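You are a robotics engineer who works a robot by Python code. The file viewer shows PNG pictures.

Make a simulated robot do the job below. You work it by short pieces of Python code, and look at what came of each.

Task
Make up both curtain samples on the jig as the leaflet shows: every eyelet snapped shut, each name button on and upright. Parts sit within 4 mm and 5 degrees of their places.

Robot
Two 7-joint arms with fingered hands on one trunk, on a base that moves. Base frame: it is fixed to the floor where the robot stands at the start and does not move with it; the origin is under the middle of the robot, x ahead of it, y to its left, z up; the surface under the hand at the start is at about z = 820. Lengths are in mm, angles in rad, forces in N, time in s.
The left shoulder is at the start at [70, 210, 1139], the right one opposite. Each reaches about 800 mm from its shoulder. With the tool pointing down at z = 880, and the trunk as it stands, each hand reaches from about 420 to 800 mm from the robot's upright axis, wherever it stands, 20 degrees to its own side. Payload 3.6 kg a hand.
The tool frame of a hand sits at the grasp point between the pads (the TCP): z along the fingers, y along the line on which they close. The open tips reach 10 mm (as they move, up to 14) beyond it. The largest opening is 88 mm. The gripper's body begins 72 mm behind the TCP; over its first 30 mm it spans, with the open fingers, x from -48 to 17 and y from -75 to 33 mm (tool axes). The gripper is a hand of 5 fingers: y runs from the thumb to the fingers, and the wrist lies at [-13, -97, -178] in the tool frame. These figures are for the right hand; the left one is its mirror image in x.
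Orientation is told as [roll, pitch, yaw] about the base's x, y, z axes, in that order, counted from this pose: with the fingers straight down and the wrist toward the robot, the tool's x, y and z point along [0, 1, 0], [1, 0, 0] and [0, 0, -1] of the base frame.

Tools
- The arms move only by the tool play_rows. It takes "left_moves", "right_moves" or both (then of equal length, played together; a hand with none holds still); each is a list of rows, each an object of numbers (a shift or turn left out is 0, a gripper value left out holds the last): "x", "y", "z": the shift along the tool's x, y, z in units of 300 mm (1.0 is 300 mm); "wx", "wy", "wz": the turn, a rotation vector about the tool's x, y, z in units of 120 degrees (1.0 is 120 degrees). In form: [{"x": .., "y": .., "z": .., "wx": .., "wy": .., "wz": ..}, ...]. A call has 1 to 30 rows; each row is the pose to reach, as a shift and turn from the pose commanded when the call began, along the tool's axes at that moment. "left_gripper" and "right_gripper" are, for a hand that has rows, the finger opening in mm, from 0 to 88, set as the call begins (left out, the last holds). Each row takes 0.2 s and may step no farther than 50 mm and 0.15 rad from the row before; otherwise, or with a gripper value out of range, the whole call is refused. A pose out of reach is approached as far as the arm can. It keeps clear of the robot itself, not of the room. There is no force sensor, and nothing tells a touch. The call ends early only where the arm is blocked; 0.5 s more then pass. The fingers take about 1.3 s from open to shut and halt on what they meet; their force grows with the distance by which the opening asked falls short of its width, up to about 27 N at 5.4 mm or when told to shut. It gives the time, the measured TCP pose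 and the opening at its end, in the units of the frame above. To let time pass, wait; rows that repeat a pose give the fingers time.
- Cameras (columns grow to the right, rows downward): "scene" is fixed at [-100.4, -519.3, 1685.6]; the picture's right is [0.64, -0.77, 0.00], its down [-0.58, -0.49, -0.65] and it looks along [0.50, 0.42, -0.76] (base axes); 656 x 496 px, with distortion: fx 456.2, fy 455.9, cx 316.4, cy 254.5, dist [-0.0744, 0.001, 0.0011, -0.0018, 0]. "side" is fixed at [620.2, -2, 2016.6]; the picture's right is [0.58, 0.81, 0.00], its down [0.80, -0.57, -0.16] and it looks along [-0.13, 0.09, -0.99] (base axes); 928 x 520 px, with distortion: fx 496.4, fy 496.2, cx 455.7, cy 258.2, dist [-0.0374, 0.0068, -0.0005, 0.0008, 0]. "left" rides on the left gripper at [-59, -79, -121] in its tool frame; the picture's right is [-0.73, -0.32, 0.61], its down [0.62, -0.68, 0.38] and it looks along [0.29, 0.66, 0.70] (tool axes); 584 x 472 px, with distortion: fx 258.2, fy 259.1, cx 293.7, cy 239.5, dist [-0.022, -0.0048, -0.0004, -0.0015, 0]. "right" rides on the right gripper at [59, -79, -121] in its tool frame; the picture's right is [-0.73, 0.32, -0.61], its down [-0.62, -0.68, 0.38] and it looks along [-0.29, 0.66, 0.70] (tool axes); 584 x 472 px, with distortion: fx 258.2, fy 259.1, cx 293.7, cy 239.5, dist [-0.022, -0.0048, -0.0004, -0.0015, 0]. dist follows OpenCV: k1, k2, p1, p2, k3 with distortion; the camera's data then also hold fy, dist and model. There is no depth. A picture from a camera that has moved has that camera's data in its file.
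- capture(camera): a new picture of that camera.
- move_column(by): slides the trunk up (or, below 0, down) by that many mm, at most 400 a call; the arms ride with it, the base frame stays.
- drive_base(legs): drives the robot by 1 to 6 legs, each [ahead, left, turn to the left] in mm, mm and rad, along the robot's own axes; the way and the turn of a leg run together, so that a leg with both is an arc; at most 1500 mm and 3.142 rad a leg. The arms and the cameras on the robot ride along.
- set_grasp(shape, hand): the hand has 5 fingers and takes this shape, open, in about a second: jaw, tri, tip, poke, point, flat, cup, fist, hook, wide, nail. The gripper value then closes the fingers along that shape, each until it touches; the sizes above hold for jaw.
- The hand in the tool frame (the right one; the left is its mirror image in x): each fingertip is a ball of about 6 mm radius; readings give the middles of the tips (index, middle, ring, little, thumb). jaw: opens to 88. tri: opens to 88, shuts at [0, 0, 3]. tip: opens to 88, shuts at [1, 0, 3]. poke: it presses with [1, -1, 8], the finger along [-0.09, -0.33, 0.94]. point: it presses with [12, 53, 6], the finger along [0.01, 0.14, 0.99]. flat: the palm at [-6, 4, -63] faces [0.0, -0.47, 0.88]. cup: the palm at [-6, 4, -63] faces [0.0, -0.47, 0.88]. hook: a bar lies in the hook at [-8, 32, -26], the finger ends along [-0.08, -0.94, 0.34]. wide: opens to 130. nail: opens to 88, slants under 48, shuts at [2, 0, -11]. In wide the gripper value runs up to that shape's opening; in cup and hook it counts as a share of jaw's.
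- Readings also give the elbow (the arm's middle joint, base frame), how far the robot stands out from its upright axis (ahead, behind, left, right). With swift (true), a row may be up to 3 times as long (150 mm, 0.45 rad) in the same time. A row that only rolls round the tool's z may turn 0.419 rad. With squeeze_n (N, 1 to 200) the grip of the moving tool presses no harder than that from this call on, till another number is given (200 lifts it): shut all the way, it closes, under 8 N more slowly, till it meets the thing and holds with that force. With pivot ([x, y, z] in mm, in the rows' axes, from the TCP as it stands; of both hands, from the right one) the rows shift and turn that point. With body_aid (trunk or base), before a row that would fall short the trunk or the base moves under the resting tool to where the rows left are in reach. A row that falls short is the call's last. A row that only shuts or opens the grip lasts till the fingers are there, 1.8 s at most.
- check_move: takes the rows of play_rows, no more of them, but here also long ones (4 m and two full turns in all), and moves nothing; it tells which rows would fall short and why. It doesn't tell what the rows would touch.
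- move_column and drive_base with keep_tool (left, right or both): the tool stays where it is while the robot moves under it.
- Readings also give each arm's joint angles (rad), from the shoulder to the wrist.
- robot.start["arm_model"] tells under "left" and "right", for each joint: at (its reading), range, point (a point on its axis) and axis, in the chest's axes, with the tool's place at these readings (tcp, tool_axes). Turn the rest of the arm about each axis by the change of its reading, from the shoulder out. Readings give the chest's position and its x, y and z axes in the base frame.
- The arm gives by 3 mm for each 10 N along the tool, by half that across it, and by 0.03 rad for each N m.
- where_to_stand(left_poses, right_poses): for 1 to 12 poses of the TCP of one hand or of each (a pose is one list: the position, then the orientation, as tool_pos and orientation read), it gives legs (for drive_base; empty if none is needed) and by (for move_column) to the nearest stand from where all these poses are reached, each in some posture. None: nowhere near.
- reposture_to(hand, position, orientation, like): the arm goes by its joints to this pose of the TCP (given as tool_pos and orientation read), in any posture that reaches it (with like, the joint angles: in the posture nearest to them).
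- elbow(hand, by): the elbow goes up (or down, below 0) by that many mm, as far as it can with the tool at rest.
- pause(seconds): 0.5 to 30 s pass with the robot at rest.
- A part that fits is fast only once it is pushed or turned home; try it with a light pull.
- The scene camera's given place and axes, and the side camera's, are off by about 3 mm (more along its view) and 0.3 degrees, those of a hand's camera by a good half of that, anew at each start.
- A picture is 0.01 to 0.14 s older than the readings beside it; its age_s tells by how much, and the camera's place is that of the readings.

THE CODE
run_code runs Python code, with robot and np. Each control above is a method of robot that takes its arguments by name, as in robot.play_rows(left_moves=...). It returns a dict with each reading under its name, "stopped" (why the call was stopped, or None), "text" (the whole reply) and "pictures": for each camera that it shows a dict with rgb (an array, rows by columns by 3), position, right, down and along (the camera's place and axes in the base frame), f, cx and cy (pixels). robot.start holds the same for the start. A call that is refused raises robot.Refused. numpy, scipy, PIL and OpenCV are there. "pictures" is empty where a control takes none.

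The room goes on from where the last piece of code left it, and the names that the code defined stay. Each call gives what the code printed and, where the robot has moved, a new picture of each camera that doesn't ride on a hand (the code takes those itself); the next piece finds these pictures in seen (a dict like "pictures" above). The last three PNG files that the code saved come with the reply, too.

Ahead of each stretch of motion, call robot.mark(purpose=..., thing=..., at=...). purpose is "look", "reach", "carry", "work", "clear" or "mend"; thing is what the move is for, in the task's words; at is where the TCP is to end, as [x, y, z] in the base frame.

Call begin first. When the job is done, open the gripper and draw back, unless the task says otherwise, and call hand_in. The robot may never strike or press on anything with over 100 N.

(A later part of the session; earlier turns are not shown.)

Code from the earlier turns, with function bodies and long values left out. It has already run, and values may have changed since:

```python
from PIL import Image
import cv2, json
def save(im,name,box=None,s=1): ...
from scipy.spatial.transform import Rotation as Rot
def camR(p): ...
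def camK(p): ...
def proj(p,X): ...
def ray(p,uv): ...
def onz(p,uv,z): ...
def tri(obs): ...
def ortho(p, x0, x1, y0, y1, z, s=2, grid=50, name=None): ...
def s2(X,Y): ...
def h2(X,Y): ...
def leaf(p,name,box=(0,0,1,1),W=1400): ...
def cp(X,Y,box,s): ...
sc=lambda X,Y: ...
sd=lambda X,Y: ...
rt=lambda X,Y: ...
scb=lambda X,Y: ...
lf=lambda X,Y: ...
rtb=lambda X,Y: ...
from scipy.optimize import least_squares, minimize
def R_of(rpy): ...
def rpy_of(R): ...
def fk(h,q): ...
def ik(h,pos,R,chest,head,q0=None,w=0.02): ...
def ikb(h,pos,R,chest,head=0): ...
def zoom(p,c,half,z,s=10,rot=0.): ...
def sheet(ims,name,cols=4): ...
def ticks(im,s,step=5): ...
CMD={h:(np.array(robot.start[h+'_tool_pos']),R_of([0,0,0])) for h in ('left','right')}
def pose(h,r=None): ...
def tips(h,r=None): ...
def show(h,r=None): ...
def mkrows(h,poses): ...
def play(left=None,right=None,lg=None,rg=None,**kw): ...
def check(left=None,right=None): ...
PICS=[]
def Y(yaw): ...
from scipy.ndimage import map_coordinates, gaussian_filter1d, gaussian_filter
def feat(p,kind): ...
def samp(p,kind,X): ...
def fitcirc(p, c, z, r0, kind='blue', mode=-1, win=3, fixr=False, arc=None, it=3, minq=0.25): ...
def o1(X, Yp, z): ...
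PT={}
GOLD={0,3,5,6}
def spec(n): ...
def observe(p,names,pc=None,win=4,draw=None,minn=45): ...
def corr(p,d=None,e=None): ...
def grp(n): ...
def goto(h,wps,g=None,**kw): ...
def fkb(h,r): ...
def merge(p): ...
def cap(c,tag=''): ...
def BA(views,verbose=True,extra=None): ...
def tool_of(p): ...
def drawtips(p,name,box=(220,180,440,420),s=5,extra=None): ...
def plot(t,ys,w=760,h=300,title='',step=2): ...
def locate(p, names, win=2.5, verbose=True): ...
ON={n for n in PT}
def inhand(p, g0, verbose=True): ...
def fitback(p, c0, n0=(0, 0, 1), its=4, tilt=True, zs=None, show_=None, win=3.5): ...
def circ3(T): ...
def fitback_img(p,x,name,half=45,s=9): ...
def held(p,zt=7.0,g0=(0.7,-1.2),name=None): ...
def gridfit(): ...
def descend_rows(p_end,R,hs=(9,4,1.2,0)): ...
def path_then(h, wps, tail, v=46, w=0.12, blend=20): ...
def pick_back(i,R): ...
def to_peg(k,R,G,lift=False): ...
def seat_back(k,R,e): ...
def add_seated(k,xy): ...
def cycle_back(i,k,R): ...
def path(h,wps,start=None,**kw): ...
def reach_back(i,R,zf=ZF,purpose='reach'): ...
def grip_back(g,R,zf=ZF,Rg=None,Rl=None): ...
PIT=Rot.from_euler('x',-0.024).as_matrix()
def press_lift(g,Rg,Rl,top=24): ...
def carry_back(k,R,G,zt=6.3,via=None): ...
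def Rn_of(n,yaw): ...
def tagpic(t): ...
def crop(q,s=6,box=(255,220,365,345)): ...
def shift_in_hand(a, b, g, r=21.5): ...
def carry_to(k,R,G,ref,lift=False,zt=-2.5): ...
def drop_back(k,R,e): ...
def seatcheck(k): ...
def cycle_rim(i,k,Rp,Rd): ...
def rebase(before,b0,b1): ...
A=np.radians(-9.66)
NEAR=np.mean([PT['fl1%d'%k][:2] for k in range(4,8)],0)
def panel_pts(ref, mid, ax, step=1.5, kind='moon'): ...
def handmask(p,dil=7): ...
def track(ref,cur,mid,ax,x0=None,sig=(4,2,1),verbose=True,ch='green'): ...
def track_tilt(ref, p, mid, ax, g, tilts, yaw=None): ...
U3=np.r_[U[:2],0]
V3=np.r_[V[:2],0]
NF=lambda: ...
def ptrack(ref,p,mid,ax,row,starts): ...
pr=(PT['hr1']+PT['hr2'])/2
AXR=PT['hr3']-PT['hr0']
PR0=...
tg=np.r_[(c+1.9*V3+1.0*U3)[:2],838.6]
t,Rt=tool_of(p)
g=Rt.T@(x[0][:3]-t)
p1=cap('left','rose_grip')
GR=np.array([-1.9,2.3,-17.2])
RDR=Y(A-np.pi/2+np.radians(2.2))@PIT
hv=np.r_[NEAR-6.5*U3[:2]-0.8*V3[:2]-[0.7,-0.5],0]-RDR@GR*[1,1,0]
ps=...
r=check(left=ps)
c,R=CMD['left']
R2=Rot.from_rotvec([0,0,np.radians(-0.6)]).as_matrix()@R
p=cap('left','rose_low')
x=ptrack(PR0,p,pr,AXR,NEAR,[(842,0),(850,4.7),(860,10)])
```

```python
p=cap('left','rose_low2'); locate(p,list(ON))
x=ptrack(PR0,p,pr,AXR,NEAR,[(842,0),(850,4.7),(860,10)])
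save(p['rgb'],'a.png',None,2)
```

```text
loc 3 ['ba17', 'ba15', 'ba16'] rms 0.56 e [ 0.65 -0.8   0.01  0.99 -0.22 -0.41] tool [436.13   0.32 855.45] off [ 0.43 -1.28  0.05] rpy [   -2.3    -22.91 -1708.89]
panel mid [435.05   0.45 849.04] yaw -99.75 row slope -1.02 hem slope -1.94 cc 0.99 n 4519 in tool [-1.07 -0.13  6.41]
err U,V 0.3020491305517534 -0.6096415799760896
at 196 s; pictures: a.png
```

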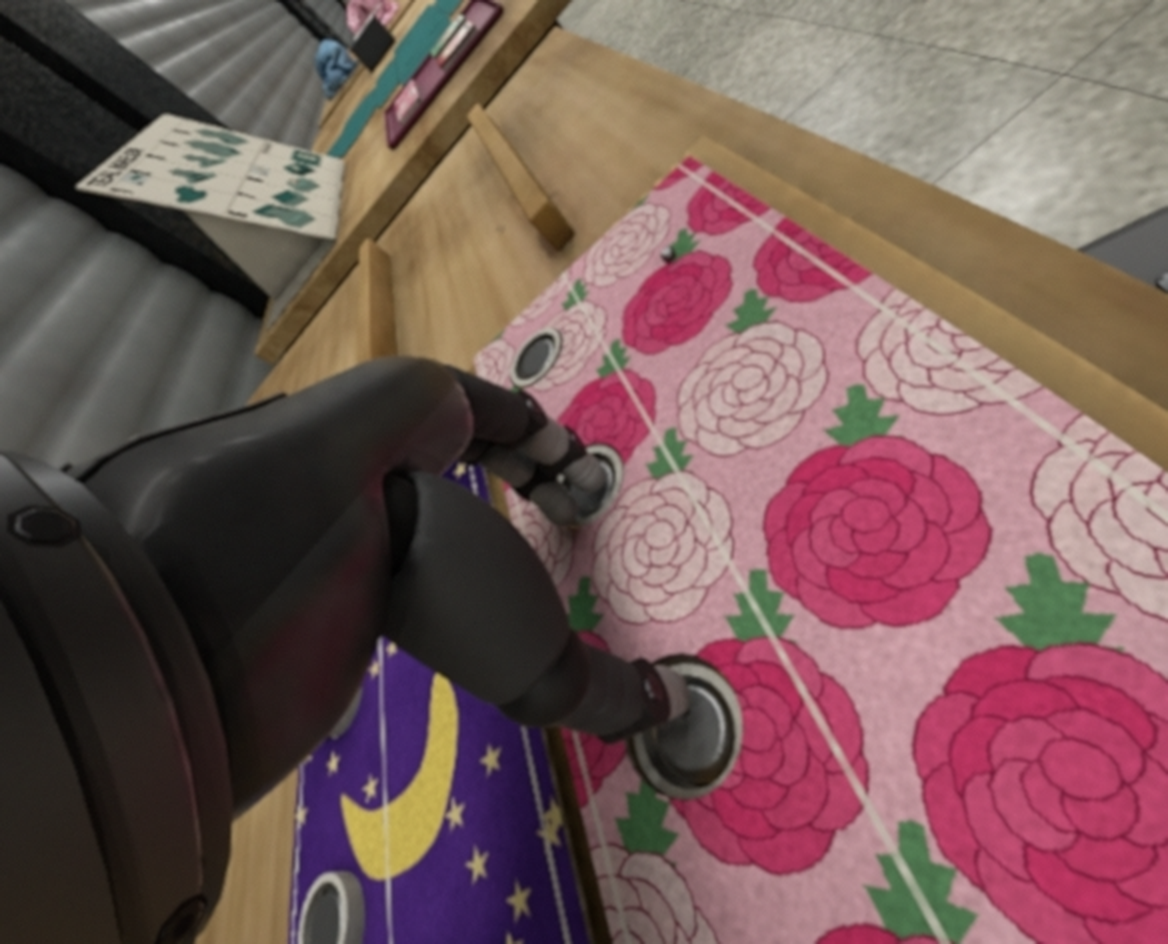

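```python
c,R=CMD['left']
robot.mark(purpose='work',thing='rose panel: press it down over the eyelet backs',at=[float(c[0]),float(c[1]),848.5])
c0=np.r_[NEAR-1.0*U3[:2]+[0,0.8],0]
play(left=[(np.r_[c0[:2],861.5],R)])
play(left=[(np.r_[c0[:2],z],R) for z in (861.5,861,859,856,853,850.5,848.8)],lg=16,squeeze_n=20); show('left')
p=cap('left','rose_press'); locate(p,list(ON))
x=ptrack(PR0,p,pr,AXR,NEAR,[(842,0),(850,4.7)])
save(p['rgb'],'a.png',None,2)
```

```text
left [432.7, 1.4, 850.6] [-0.002, -0.023, -1.708] grip 17.1 cmd [433.9   2.1 848.8] q [1.834, 1.548, -2.278, 2.1, 1.948, -0.724, -1.021] t 200.1 stop None
   tips [[-7.4, 13.5, 2.7], [7.5, 13.0, 3.1], [21.0, -5.8, -45.9], [30.8, -6.5, -50.9], [-0.2, -15.3, 2.6]] chest [-20.2, -99.0, 1152.4]
loc 3 ['ba12', 'ba17', 'ba15'] rms 0.75 e [ 1.49  0.41  0.33  0.95 -0.5  -0.13] tool [434.02   1.44 850.64] off [ 0.14 -0.63  1.84] rpy [   -1.28   -21.84 -1708.83]
panel mid [434.62   1.94 842.6 ] yaw -99.31 row slope -0.02 hem slope 0.04 cc 0.99 n 4344 in tool [ 0.54 -0.76  8.03]
err U,V -0.37399194623974646 0.7907751724359015
at 200 s; pictures: scene, side, a.png
```

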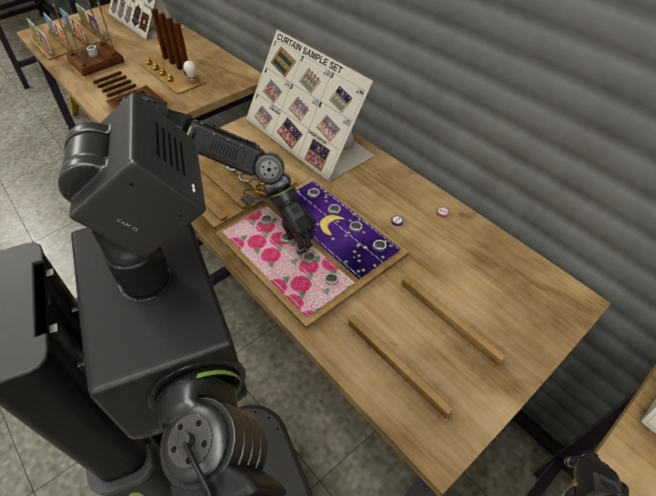

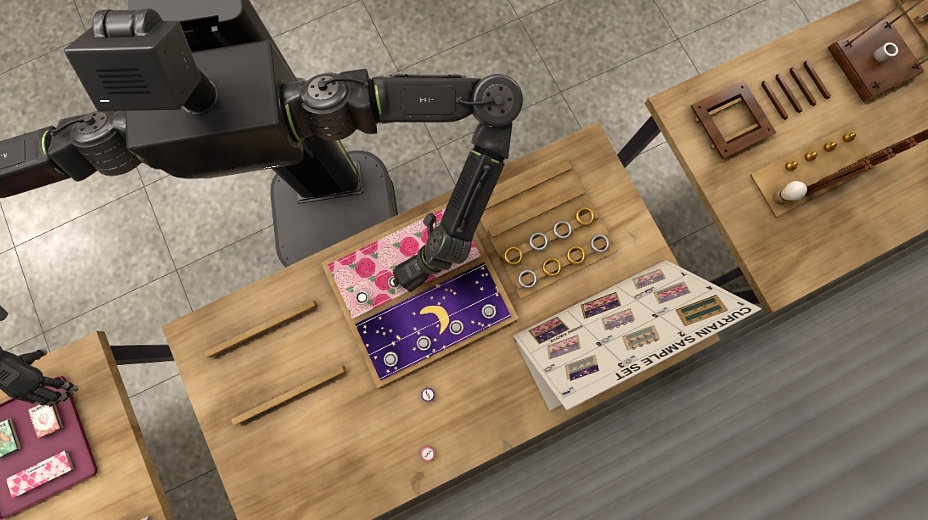

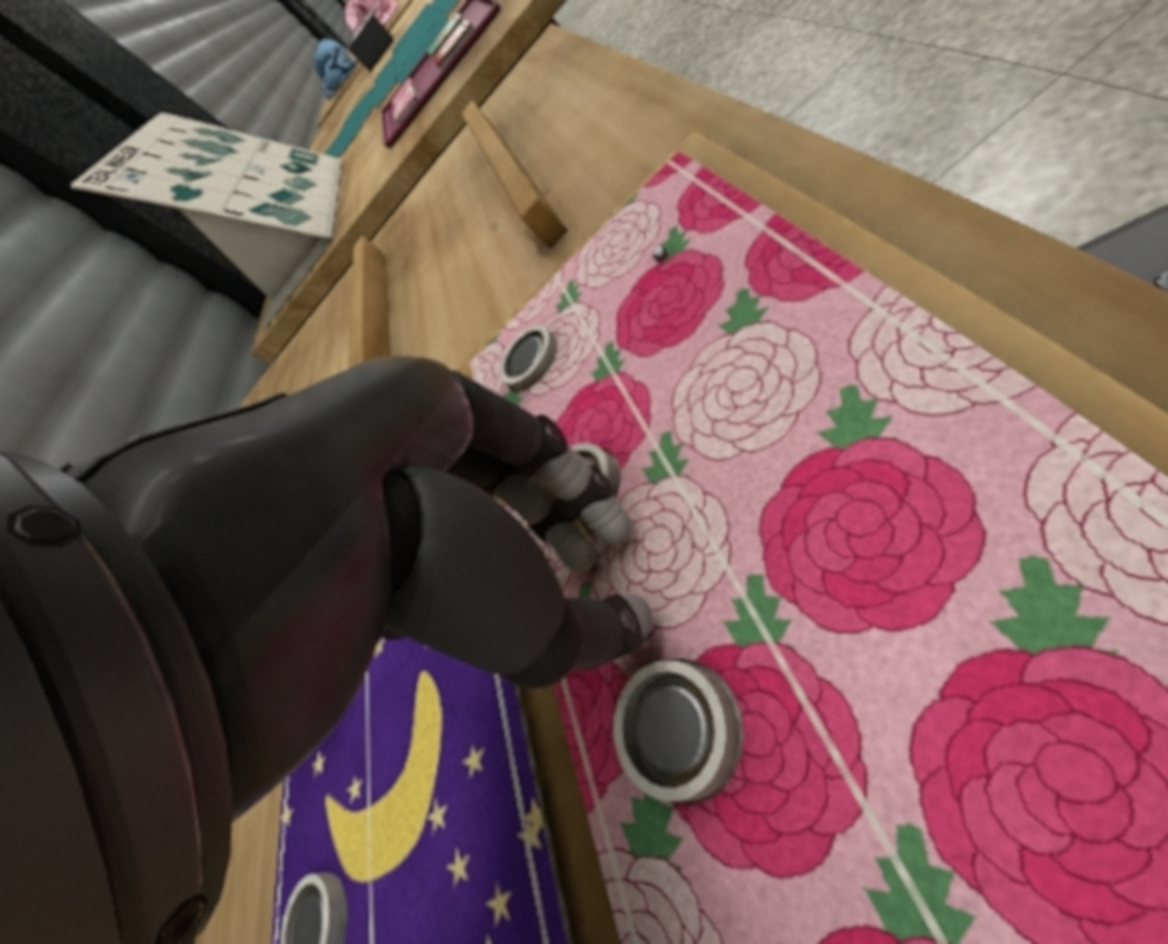

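```python
XR=x[0].copy(); PRS=p
print([(q['tag'],q['cam'][0]) for q in PICS])
for q in PICS:
    if q['cam']=='left' and (q['tag'].startswith('at') or q['tag'].startswith('hov')): print(q['tag'],tool_of(q)[0],rpy_of(tool_of(q)[1]))
for i in range(8): print(i,PT['ri%d'%i], 'U,V',PT['ri%d'%i]@U3,PT['ri%d'%i]@V3)
# closest views of each ring
res=[]
for q in PICS:
    if q['cam']!='left': continue
    c=corr(q)
    for i in range(8):
        X=PT['ri%d'%i]; d=X-c['position']
        if d@c['along']<50: continue
        uv=proj(c,X)
        if 40<uv[0]<544 and 40<uv[1]<432 and not handmask(q,3)[int(uv[1]),int(uv[0])]: res.append((np.linalg.norm(d),q['tag'],i,uv))
res.sort(key=lambda r:r[0]); 
for r in res[:14]: print(r)
ims=[]
for d,t,i,uv in res[:12]:
    q=tagpic(t); u=np.round(uv).astype(int); im=np.pad(q['rgb'],((60,60),(60,60),(0,0)))[u[1]+60-48:u[1]+60+48,u[0]+60-48:u[0]+60+48]; ims.append(cv2.resize(im,None,fx=4,fy=4,interpolation=cv2.INTER_CUBIC))
sheet(ims,'a.png')
```

```text
[('', 'l'), ('park', 'r'), ('b0hover', 'l'), ('b0low', 'l'), ('b0low2', 'l'), ('park2', 'r'), ('b0at', 'l'), ('b0at2', 'l'), ('b0grip', 'l'), ('p4hover', 'l'), ('b0again', 'l'), ('b0grip2', 'l'), ('b0lift', 'l'), ('b0put', 'l'), ('b0grip3', 'l'), ('w', 'r'), ('p4at', 'l'), ('fallen', 'l'), ('fallen2', 'l'), ('fallen3', 'l'), ('fallen4', 'l'), ('lift2', 'l'), ('p4hov2', 'l'), ('p4seat', 'l'), ('at6', 'l'), ('grip6', 'l'), ('lift6', 'l'), ('hov5', 'l'), ('seat5', 'l'), ('seat5b', 'l'), ('w2', 'r'), ('', 's'), ('at2', 'l'), ('grip2', 'l'), ('hov6', 'l'), ('', 's'), ('', 's'), ('at2', 'l'), ('grip2b', 'l'), ('grip2c', 'l'), ('grip2d', 'l'), ('lift', 'l'), ('lift_b', 'l'), ('hov6', 'l'), ('', 's'), ('nailopen', 'l'), ('nail41', 'l'), ('', 's'), ('tilt_at', 'l'), ('dragged', 'l'), ('rim_at', 'l'), ('rim_grip',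 'l'), ('rim_lift', 'l'), ('hov6', 'l'), ('seat6', 'l'), ('seat6', 'l'), ('at1', 'l'), ('grip1', 'l'), ('hov7', 'l'), ('seat7', 'l'), ('at4', 'l'), ('grip4', 'l'), ('hov3', 'l'), ('seat3', 'l'), ('at5', 'l'), ('grip5', 'l'), ('hov2', 'l'), ('seat2', 'l'), ('at3', 'l'), ('grip3', 'l'), ('hov1', 'l'), ('seat1', 'l'), ('at7', 'l'), ('grip7', 'l'), ('hov0', 'l'), ('seat0', 'l'), ('', 's'), ('', 's'), ('leave', 'l'), ('overrose', 'l'), ('', 's'), ('', 's'), ('moonhover', 'l'), ('moon_at', 'l'), ('tmp', 'l'), ('tmp2', 's'), ('tmp3', 's'), ('moon_grip', 'l'), ('moon_lift', 'l'), ('moon_t0', 'l'), ('moon_t1', 'l'), ('moon_t2', 'l'), ('moon_lift2', 'l'), ('moon_deep', 'l'), ('moon_deepgrip', 'l'), ('moon_lift3', 'l'), ('moon_lift4', 'l'), ('moon_hov', 'l'), ('moon_low', 'l'), ('moon_low2', 'l'), ('moon_low3', 'l'), ('rose_at', 'l'), ('rose_deep', 'l'), ('rose_grip', 'l'), ('rose_lift', 'l'), ('rose_hov', 'l'), ('rose_low', 'l'), ('rose_low2', 'l'), ('rose_press', 'l')]
at6 [417.55 389.22 846.78] [ 0.   0.  -0.6]
hov5 [443.36  43.23 855.31] [ 0.  -0.  -0.6]
at2 [488.95 377.79 845.33] [ 0.  -0.  -0.6]
hov6 [428.19 -41.25 857.74] [ 0.   0.  -0.6]
at2 [476.61 270.2  847.38] [ 0.   0.  -0.3]
hov6 [428.01 -40.69 858.14] [ 0.   -0.02 -0.6 ]
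hov6 [426.09 -41.95 850.48] [ 0.   -0.02 -0.55]
at1 [479.12 310.02 837.25] [ 0.   -0.02 -0.4 ]
hov7 [ 414.3  -124.05  850.97] [-0.   -0.03 -0.65]
at4 [398.88 256.53 837.24] [-0.   -0.02 -0.4 ]
hov3 [ 571.35 -151.37  850.43] [ 0.   -0.02 -0.65]
at5 [414.19 319.53 837.31] [ 0.   -0.02 -0.4 ]
hov2 [583.61 -67.25 850.35] [ 0.   -0.02 -0.65]
at3 [501.14 440.2  837.51] [-0.   -0.02 -0.4 ]
hov1 [599.16  15.88 850.71] [-0.   -0.03 -0.65]
at7 [430.79 452.05 837.35] [ 0.   -0.03 -0.4 ]
hov0 [613.56 101.7  851.62] [-0.   -0.03 -0.65]
0 [538.42 227.66 839.78] U,V 492.5867475383589 314.78311420278266
1 [546.94 297.9  839.78] U,V 489.19621397822897 385.44907536665414
2 [558.76 362.99 839.78] U,V 489.92689953896024 451.60377088805507
3 [566.71 427.41 839.78] U,V 486.95405309742574 516.4488091196674
4 [604.67 221.04 839.78] U,V 559.0070017839495 319.37474392773726
5 [614.53 286.28 839.78] U,V 557.778729475031 385.33733029529475
6 [625.76 351.17 839.78] U,V 557.9557270323411 451.1962799789546
7 [638.64 416.09 839.78] U,V 559.7593036435984 517.3546929356451
(np.float64(172.29155853464883), 'tilt_at', 0, array([302.64, 203.23]))
(np.float64(184.75467210044354), 'fallen4', 1, array([217.16, 424.89]))
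(np.float64(184.8751625711425), 'fallen3', 1, array([218.59, 424.12]))
(np.float64(185.0947807149989), 'nail41', 0, array([317.69, 214.01]))
(np.float64(194.00240808871325), 'fallen2', 1, array([238.98, 427.77]))
(np.float64(197.51100536415976), 'grip2b', 0, array([296.55, 196.57]))
(np.float64(197.91619399186283), 'grip2c', 0, array([298.04, 196.78]))
(np.float64(198.73565829603808), 'grip2d', 0, array([299.21, 199.14]))
(np.float64(198.8272850762447), 'at2', 0, array([297.95, 198.04]))
(np.float64(199.85788869376478), 'grip3', 2, array([311.36, 161.28]))
(np.float64(200.38942524290817), 'at3', 2, array([311.97, 160.43]))
(np.float64(202.49580083130718), 'grip1', 0, array([314.04, 154.38]))
(np.float64(202.95884347254992), 'at1', 0, array([314.36, 154.03]))
(np.float64(203.81110407612144), 'dragged', 0, array([281.25, 212.75]))
at 200 s; pictures: a.png
```

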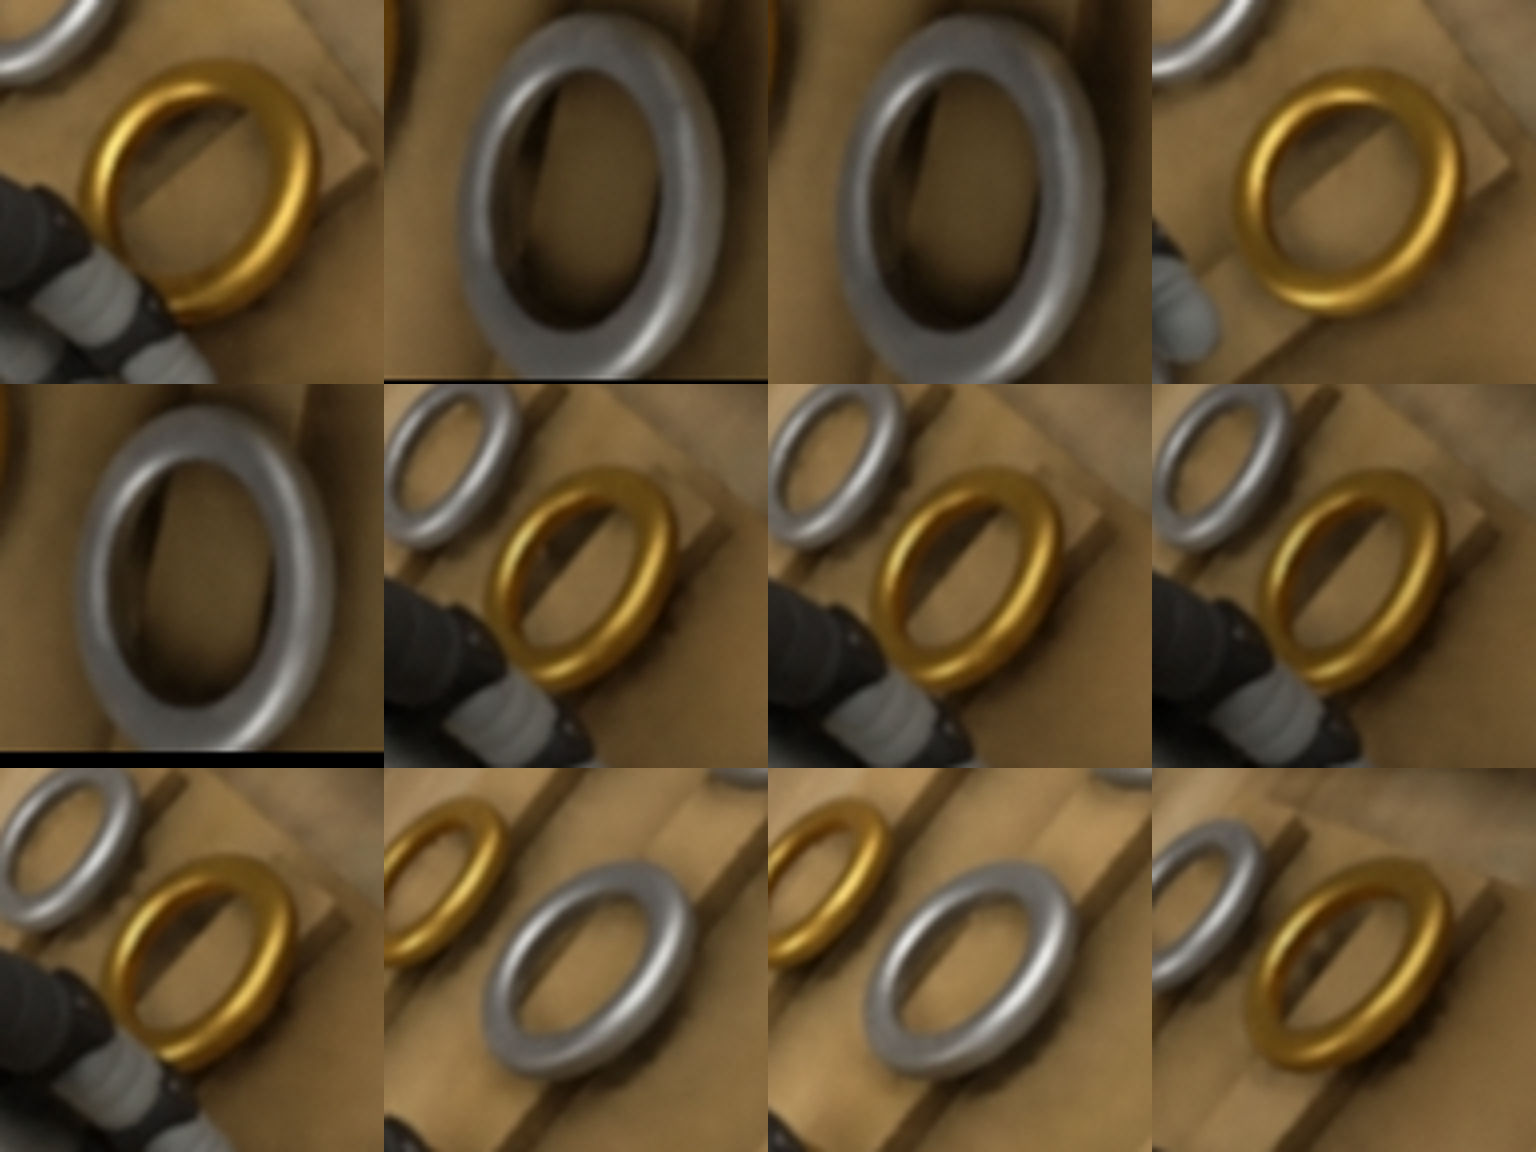

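```python
def lite(p):
    q=corr(p); return {k:q[k] for k in ('position','right','down','along','f','fy','cx','cy','dist') if k in q}
TH=np.linspace(0,2*np.pi,60,endpoint=False)
def sil(q,x,sh,th=TH):
    # x: cx,cy,cz,tx,ty ; sh: R,a,b -> outer and inner outline points (3D)
    Rm,a,b=sh; Rr=Rot.from_rotvec([x[3],x[4],0]).as_matrix(); cam=(q['position']-x[:3])@Rr
    er=np.c_[np.cos(th),np.sin(th),0*th]; d=cam-Rm*er; dr=(d*er).sum(1)/a; dz=d[:,2]/b; L=np.hypot(dr,dz); ph=np.arctan2(dz,dr); al=np.arccos(1/L)
    out=[]
    for s in (-1,1):
        f=ph+s*al; out.append((er*(Rm+a*np.cos(f))[:,None]+np.c_[0*th,0*th,b*np.sin(f)])@Rr.T+x[:3])
    return out
def lin(p,w):
    key='L'+str(w)
    if key not in p: p[key]=cv2.GaussianBlur(p['rgb'].astype(np.float32)@np.array(w,np.float32),(0,0),0.6)
    return p[key]
WS={'sw':(-0.5,0,1),'gw':(0.5,0,-1),'sp':(0,1,-0.22),'gp':(0,1,-1)}   # positive on the ring
def ringedges(p,x,sh,w,win=3.0,use=(0,1),mask=None):
    q=lite(p); F=lin(p,WS[w]); H,W=F.shape; res=[]
    S=[proj(q,s) for s in sil(q,x,sh)]; 
    for j in use:
        u=S[j]; t=np.roll(u,-1,0)-np.roll(u,1,0); n=np.c_[t[:,1],-t[:,0]]; n/=np.linalg.norm(n,axis=1,keepdims=True)
        n*=np.sign(((S[j]-S[1-j])*n).sum(1).sum())
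        s=np.arange(-win-1,win+1.01,0.1); P=u[:,None]+n[:,None]*s[None,:,None]
        v=map_coordinates(F,[P[...,1],P[...,0]],order=1,mode='nearest'); g=-gaussian_filter1d(v,5,axis=1,order=1,mode='nearest')[:,10:-10]
        i=g.argmax(1); st=g.max(1)*10; ok=(i>0)&(i<g.shape[1]-1)&(u[:,0]>4)&(u[:,0]<W-5)&(u[:,1]>4)&(u[:,1]<H-5)&(st>1.0)
        if mask is not None: ok&=~mask[np.clip(u[:,1].astype(int),0,H-1),np.clip(u[:,0].astype(int),0,W-1)]
        res.append((j,np.nonzero(ok)[0],(u+n*s[10:-10][i][:,None])[ok],n[ok],st[ok]))
    return q,res
def fitring(views,c0,w,sh=(19.4,3.6,2.6),free='xy',its=3,win=3.0,use=(0,1),masks=None,x0=None):
    x=np.r_[c0,0,0,sh] if x0 is None else np.r_[x0[:5],sh]
    idx=[0,1]+([2] if 'z' in free else [])+([3,4] if 't' in free else [])+([5,6] if 's' in free else [])+([7] if 'b' in free else [])
    for it in range(its):
        E=[ringedges(p,x[:5],x[5:],w,win if it==0 else max(1.5,win*0.6),use,None if masks is None else masks[k]) for k,p in enumerate(views)]
        def f(y):
            z=x.copy(); z[idx]=y; r=[]
            for q,res in E:
                S=sil(q,z[:5],z[5:])
                for j,ii,P,n,st in res: r.append(((proj(q,S[j][ii])-P)*n).sum(1) if len(ii) else np.zeros(0))
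            return np.concatenate(r)
        if len(f(x[idx]))<15: return x,9,0
        so=least_squares(f,x[idx],loss='cauchy',f_scale=0.35,x_scale=np.array([1,1,1,.05,.05,1,1,1])[idx]); x[idx]=so.x
    return x,np.median(np.abs(so.fun)),len(so.fun)
def ringimg(p,x,s=5,half=48):
    q=lite(p); u=np.round(proj(q,x[:3])).astype(int); im=np.pad(p['rgb'],((150,150),(150,150),(0,0)))[u[1]+150-half:u[1]+150+half,u[0]+150-half:u[0]+150+half]
    im=cv2.resize(im,None,fx=s,fy=s,interpolation=cv2.INTER_CUBIC)
    for S in sil(q,x[:5],x[5:]):
        for v in proj(q,S): cv2.circle(im,tuple(int(a) for a in (v-u+half+0.5)*s),1,(0,255,0),-1)
    return im
RV={i:[] for i in range(8)}
for q in PICS:
    if q['cam']!='left' or 'e' not in q or q['tag'][:4] in('grip','lift','moon','rose','rim_'): continue
    c=lite(q); hm=handmask(q,3)
    for i in range(8):
        X=PT['ri%d'%i]; d=X-c['position']
        if d@c['along']<50 or np.linalg.norm(d)>330: continue
        uv=proj(c,X)
        if not(25<uv[0]<559 and 25<uv[1]<447): continue
        y,m,n=fitring([q],X,'gw' if i in GOLD else 'sw',free='xys',win=3)
        if n>85 and m<0.3: RV[i].append((q,y))
ims=[]
for i in range(8):
    if not RV[i]: print(i,'none'); continue
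    vs=[q for q,y in RV[i]]
    y,m,n=fitring(vs,PT['ri%d'%i],'gw' if i in GOLD else 'sw',free='xyzsb')
    print(i,len(vs),y,round(m,2),n,'single sd',np.std([y[:2] for q,y in RV[i]],0))
    k=np.argmin([np.linalg.norm(q['position']-y[:3]) for q in vs]); ims.append(ringimg(vs[k],y,4))
sheet(ims,'a.png')
```

```text
0 9 [540.33 227.47 838.64   0.     0.    19.08   3.76   3.48] 0.4 1047 single sd [0.76 0.5 ]
1 none
2 none
3 7 [564.3  428.49 839.33   0.     0.    19.31   3.89   3.34] 0.31 740 single sd [0.24 0.14]
4 2 [605.83 221.73 839.57   0.     0.    19.16   3.23   0.79] 0.29 217 single sd [1.3  0.54]
5 5 [617.58 286.05 838.48   0.     0.    19.25   3.8    3.24] 0.38 501 single sd [0.92 1.26]
6 1 [ 5401.67 -1076.64 -1638.26     0.       0.     420.89    87.97    71.01] 0.29 118 single sd [0. 0.]
7 none
at 200 s; pictures: a.png
```

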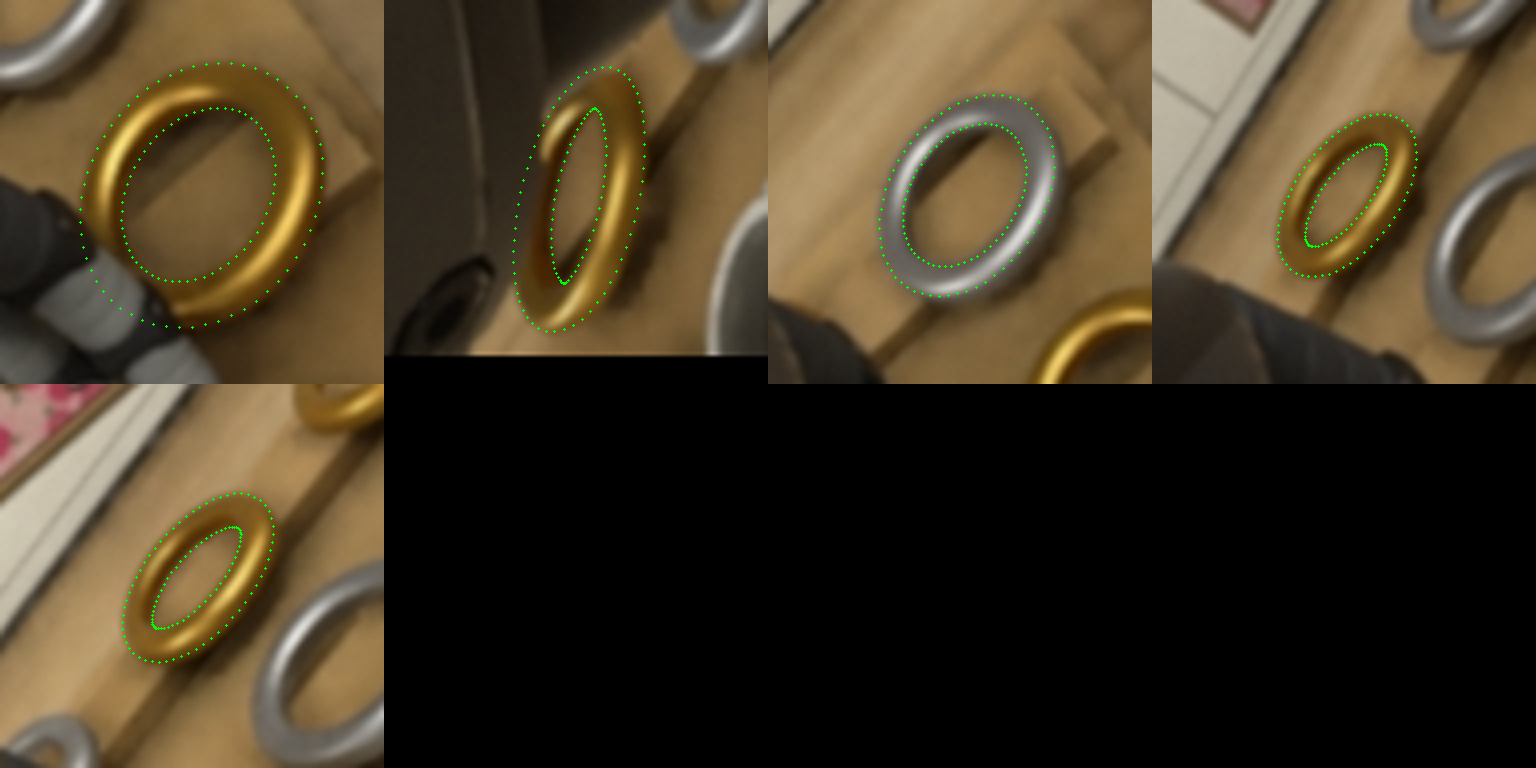

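```python
def lin(p,w):
    key='L2'+w
    if key not in p:
        a=cv2.GaussianBlur(p['rgb'].astype(np.float32),(0,0),0.6)+4; r,g,b=a[...,0],a[...,1],a[...,2]
        p[key]={'sw':200*b/(r+b),'gw':-200*b/(r+b),'sp':200*g/(g+b),'gp':200*g/(g+b)}[w]
    return p[key]
WS={k:k for k in('sw','gw','sp','gp')}
SH=(19.4,3.55,3.4)
RV={i:[] for i in range(8)}
for q in PICS:
    if q['cam']!='left' or 'e' not in q or q['tag'][:4] in('grip','lift','moon','rose','rim_'): continue
    c=lite(q)
    for i in range(8):
        X=PT['ri%d'%i]; d=X-c['position']
        if d@c['along']<50 or np.linalg.norm(d)>340: continue
        uv=proj(c,X)
        if not(25<uv[0]<559 and 25<uv[1]<447): continue
        y,m,n=fitring([q],X,'gw' if i in GOLD else 'sw',sh=SH,free='xy',win=3)
        if n>90 and m<0.42: RV[i].append((q,y))
ims=[]; RF_={}
for i in range(8):
    if not RV[i]: print(i,'none'); continue
    vs=[q for q,y in RV[i]]; w='gw' if i in GOLD else 'sw'
    y,m,n=fitring(vs,PT['ri%d'%i],w,sh=SH,free='xyzsb' if len(vs)>3 else 'xy')
    y2,m2,n2=fitring(vs,PT['ri%d'%i],w,sh=SH,free='xy'); RF_[i]=y2
    print(i,len(vs),y,round(m,2),n,'fixed',y2[:3],round(m2,2),'single sd',np.std([y[:2] for q,y in RV[i]],0))
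    k=np.argmin([np.linalg.norm(q['position']-y[:3]) for q in vs]); ims.append(ringimg(vs[k],y,4))
sheet(ims,'a.png')
```

```text
0 7 [540.44 227.2  838.42   0.     0.    19.22   3.42   3.42] 0.51 746 fixed [538.8  226.14 839.78] 0.55 single sd [1.09 1.29]
1 none
2 none
3 none
4 1 [603.76 221.64 839.78   0.     0.    19.4    3.55   3.4 ] 0.39 94 fixed [603.76 221.64 839.78] 0.39 single sd [0. 0.]
5 1 [616.47 286.49 839.78   0.     0.    19.4    3.55   3.4 ] 0.4 101 fixed [616.47 286.49 839.78] 0.4 single sd [0. 0.]
6 1 [627.7  350.42 839.78   0.     0.    19.4    3.55   3.4 ] 0.37 91 fixed [627.7  350.42 839.78] 0.37 single sd [0. 0.]
7 none
at 200 s; pictures: a.png
```

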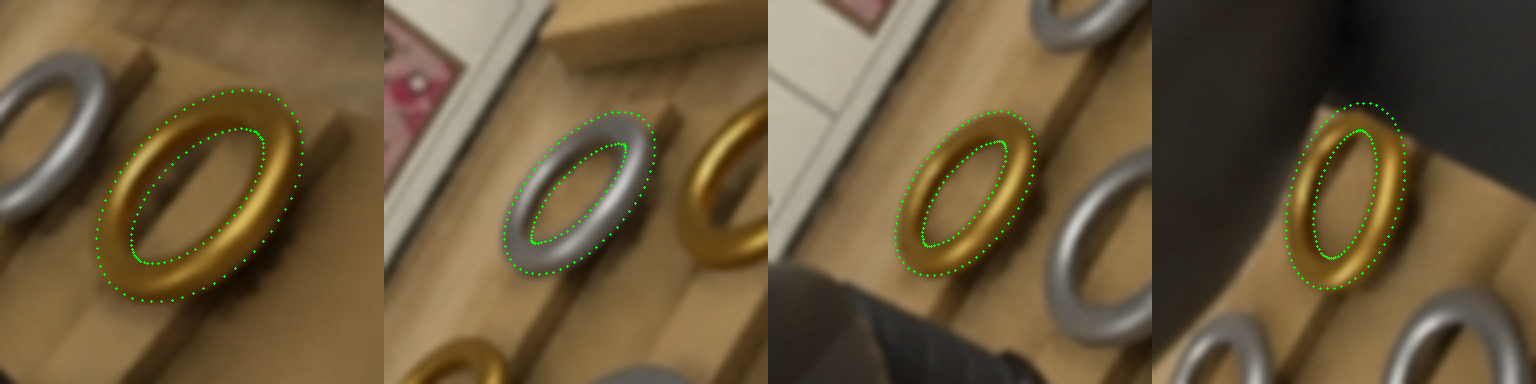

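```python
BAR={k:PT['ba1%d'%k][:2].copy() for k in range(8)}; print(BAR)
def chk(wps):
    r=robot.check_move(left_moves=mkrows('left',wps)); return r['text'].split('\n')[0][:260]
for yp,yd in((-0.6,-0.6),(-0.6,-0.9),(-0.45,-0.8)):
    for i,k in((4,3),(7,0),(1,2),(0,7),(3,4),(6,5)):
        Rp=Y(yp)@PIT;Rd=Y(yd)@PIT
        w=[(np.r_[PT['ri%d'%i][:2],875],Rp),(np.r_[PT['ri%d'%i][:2],836],Rp),(np.r_[PT['ri%d'%i][:2],870],Rp),(np.r_[BAR[k],870],Rd),(np.r_[BAR[k],845],Rd)]
        print(yp,yd,i,k,chk([(CMD['left'][0]+[0,0,25],CMD['left'][1])]+w))
print(robot.start['arm_model']['left'])
```

```text
{0: array([614.18, 100.27]), 1: array([598.63,  15.83]), 2: array([585.49, -67.9 ]), 3: array([ 570.64, -151.17]), 4: array([455.53, 126.87]), 5: array([442.61,  43.12]), 6: array([428.06, -40.79]), 7: array([ 413.24, -124.79])}
-0.6 -0.6 4 3 every row is in reach
-0.6 -0.6 7 0 left hand would fall short: row 2, 3, 4 (row 2: joint 5 at its end (1 is at the shoulder); short by 10.0 mm and 0.017 rad; another posture of the arm reaches the last pose; with body_aid the robot looks for a place from which the rows are in reach)
-0.6 -0.6 1 2 every row is in reach
-0.6 -0.6 0 7 every row is in reach
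-0.6 -0.6 3 4 every row is in reach
-0.6 -0.6 6 5 every row is in reach
-0.6 -0.9 4 3 every row is in reach
-0.6 -0.9 7 0 left hand would fall short: row 2, 3, 4 (row 2: joint 5 at its end (1 is at the shoulder); short by 10.0 mm and 0.017 rad; another posture of the arm reaches the last pose; with body_aid the robot looks for a place from which the rows are in reach)
-0.6 -0.9 1 2 every row is in reach
-0.6 -0.9 0 7 every row is in reach
-0.6 -0.9 3 4 every row is in reach
-0.6 -0.9 6 5 every row is in reach
-0.45 -0.8 4 3 every row is in reach
-0.45 -0.8 7 0 every row is in reach
-0.45 -0.8 1 2 every row is in reach
-0.45 -0.8 0 7 every row is in reach
-0.45 -0.8 3 4 every row is in reach
-0.45 -0.8 6 5 every row is in reach
{'at': [-0.72239, 1.47585, 1.16605, 2.17643, 1.43745, -1.41424, 0.52465], 'range': [[-1.15192, 2.96706], [-0.40143, 2.56563], [-2.56563, 2.56563], [0.03491, 2.51327], [-2.86234, 2.86234], [-1.41372, 1.41372], [-3.00197, 3.00197]], 'point': [[67.3, 140.9, 0.5], [67.3, 208.9, 0.6], [61.5, 300.5, -5.9], [74.3, 516.8, -8.5], [159.9, 495.9, 33.5], [313.4, 397.8, 111.1], [346.7, 397.8, 67.3]], 'axis': [[0.0, -1.0, -0.0013], [0.7518, 0.0008, -0.6594], [0.0626, -0.9956, 0.0701], [0.4325, -0.0362, -0.9009], [-0.7751, 0.4955, -0.3921], [-0.3989, -0.865, -0.3044], [-0.6049, -0.0013, 0.7963]], 'slides': [False, False, False, False, False, False, False], 'tcp': [411.0, 385.5, -66.3], 'tool_axes': [[0.0001, 1.0, 0.0017], [1.0, -0.0001, 0.0038], [0.0038, 0.0017, -1.0]]}
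at 200 s; pictures: scene, side
```

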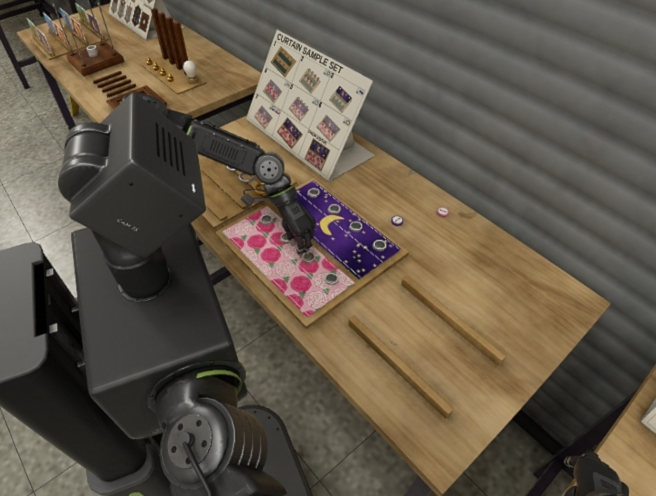

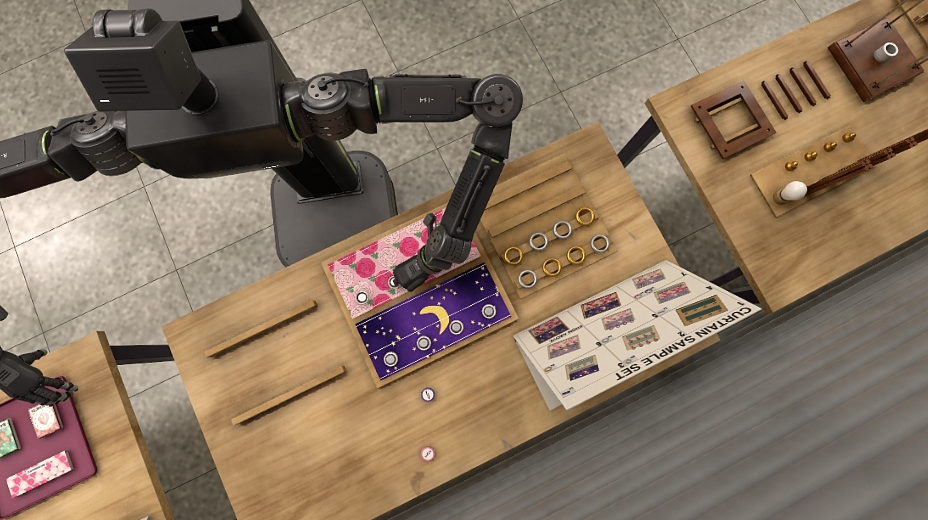

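```python
Rp=Y(-0.4)@PIT; Rd=Y(-0.7)@PIT
i=4; b=PT['ri%d'%i][:2]; c,R=CMD['left']
robot.mark(purpose='reach',thing='silver ring',at=[float(b[0]),float(b[1]),836.5])
ps=path('left',[(np.r_[c[:2],876],R),(np.r_[b,876],Rp),(np.r_[b,861],Rp)],v=44,w=0.135,blend=16)
play(left=ps); show('left')
p=cap('left','rhov4'); locate(p,list(ON))
y,m,n=fitring([p],PT['ri4'],'sw',sh=SH,free='xy',masks=[handmask(p,3)&False]); print(y,m,n)
save(p['rgb'],'a.png',None,2); Image.fromarray(ringimg(p,y,7,60)).save('b.png')
```

```text
left [603.8, 219.4, 858.8] [-0.005, -0.022, -0.402] grip 16.8 cmd [604.7 221.  861. ] q [1.717, 1.749, -2.049, 1.646, 1.559, -0.574, -0.054] t 203.2 stop None
   tips [[-7.4, 13.5, 2.7], [7.5, 13.0, 3.1], [21.0, -5.8, -45.9], [30.8, -6.5, -50.9], [-0.2, -15.3, 2.6]] chest [-18.1, -98.8, 1147.9]
loc 5 ['ba10', 'ri0', 'ri4', 'ba11', 'ri5'] rms 1.31 e [-0.93  0.62 -0.05 -0.48  0.13  0.82] tool [602.27 220.17 859.19] off [-2.4  -0.87 -1.81] rpy [  -5.02  -20.88 -400.71]
[604.99 221.78 839.78   0.     0.    19.4    3.55   3.4 ] 0.6431388947630174 85
at 203 s; pictures: scene, side, a.png, b.png
```

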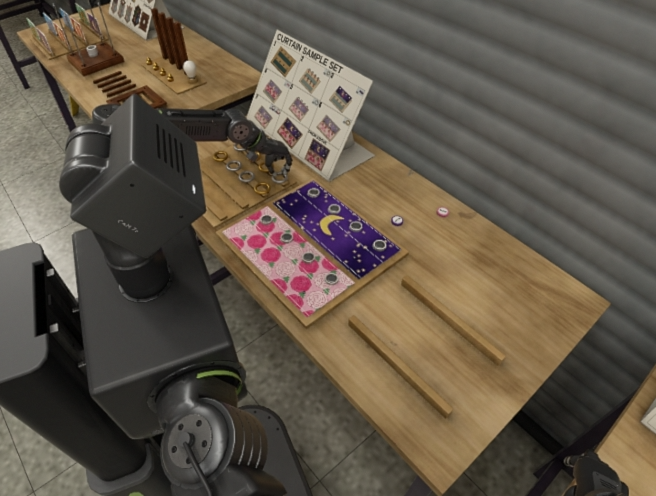

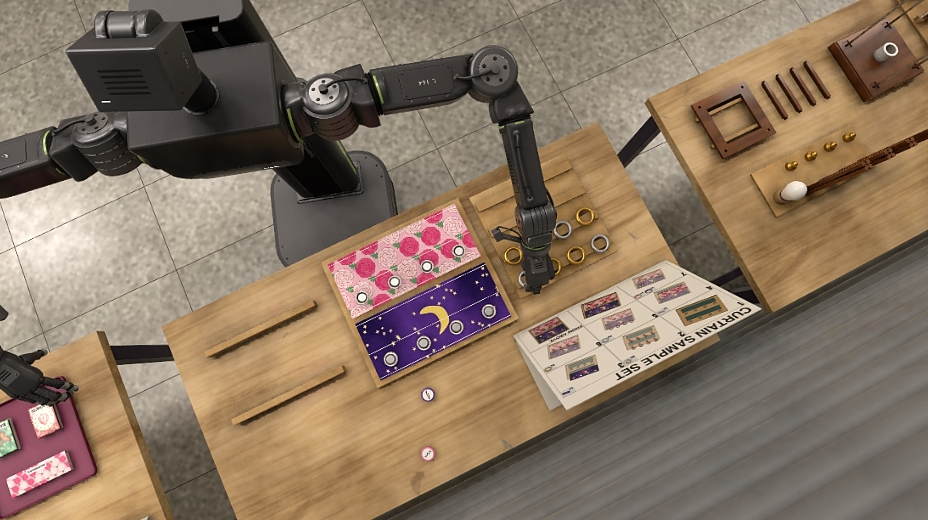

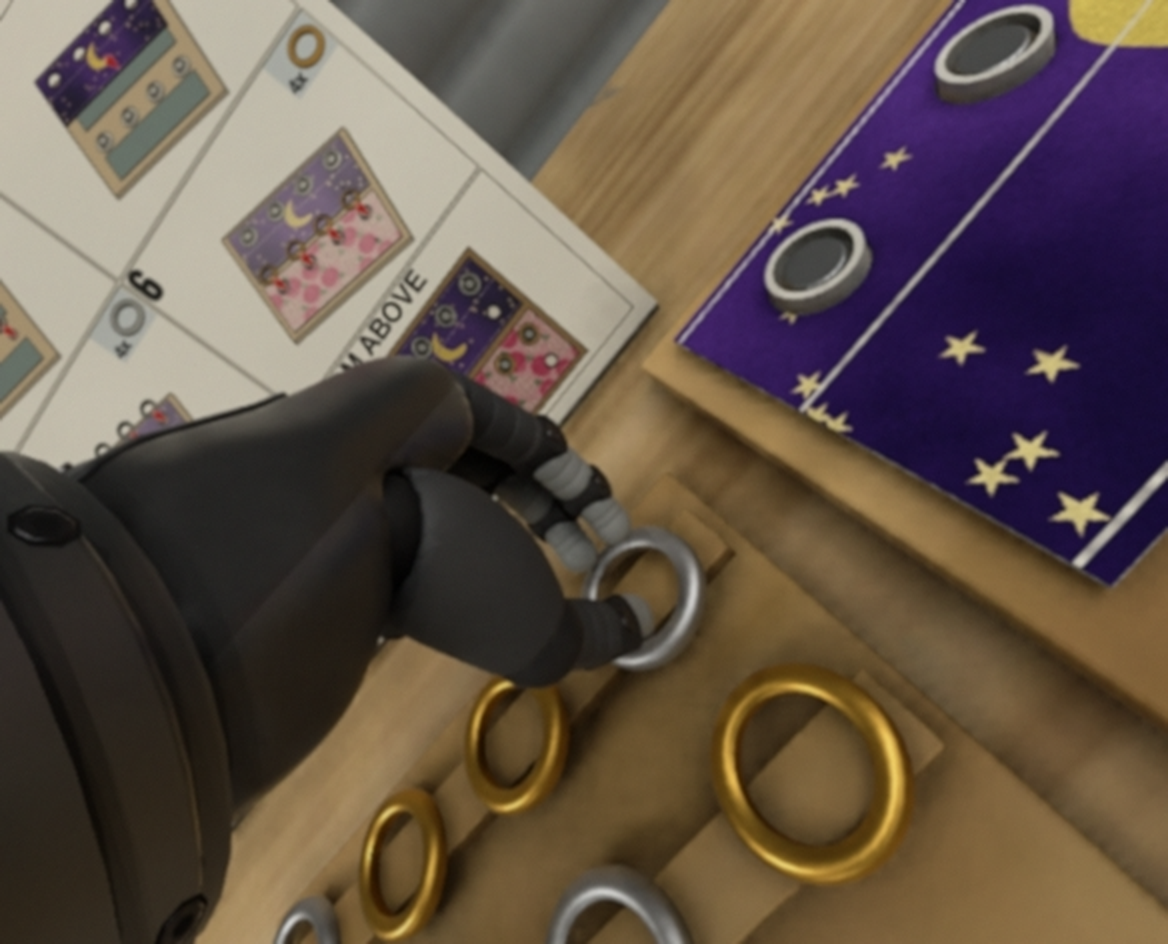

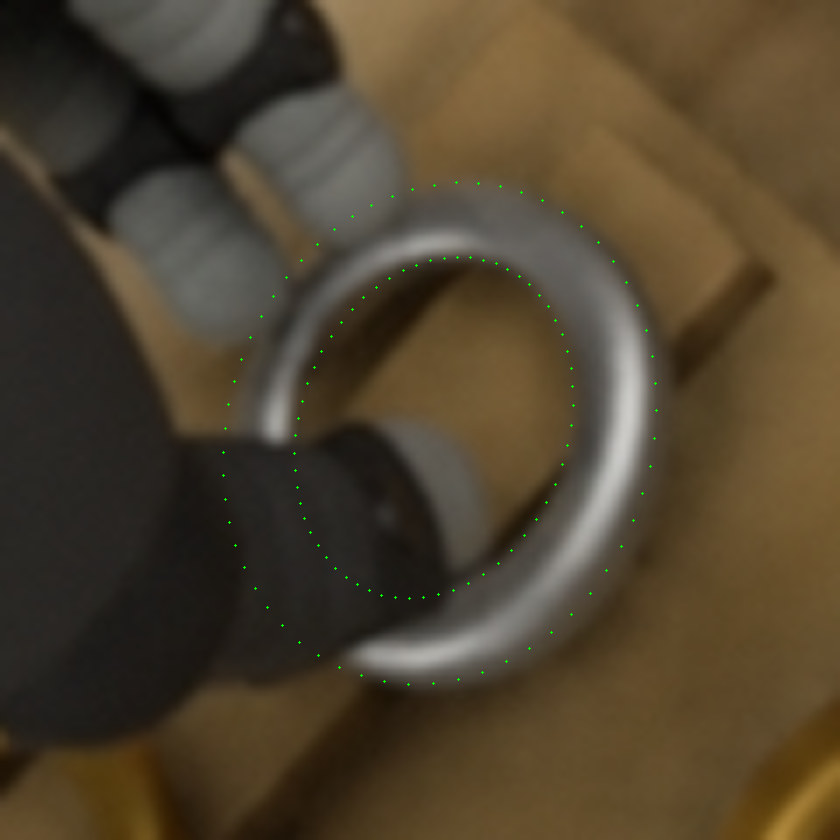

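```python
PH4=p
cn=np.array([[540-8*0.98-33*0.168,227.3+8*0.168-33*0.985,837.]])[0]
ims=[];info=[]
for t in ('rhov4','tilt_at','nail41','at1','grip2b','dragged','at4','at5'):
    q=tagpic(t); u=np.round(proj(lite(q),cn)).astype(int); h=24
    im=np.pad(q['rgb'],((150,150),(150,150),(0,0)))[u[1]+150-h:u[1]+150+h,u[0]+150-h:u[0]+150+h].astype(np.float32)
    im=np.clip((im-np.percentile(im,2))/(np.percentile(im,97)-np.percentile(im,2))*255,0,255).astype(np.uint8)
    im=cv2.resize(im,None,fx=8,fy=8,interpolation=cv2.INTER_CUBIC); ims.append(im); info.append((t,u-h)); print(t,u-h,'e' in q)
sheet(ims,'a.png')
```

```text
rhov4 [443 321] True
tilt_at [325 154] True
nail41 [338 167] True
at1 [326  98] True
grip2b [308 143] True
dragged [293 164] True
at4 [234 141] True
at5 [281  86] True
at 203 s; pictures: a.png
```

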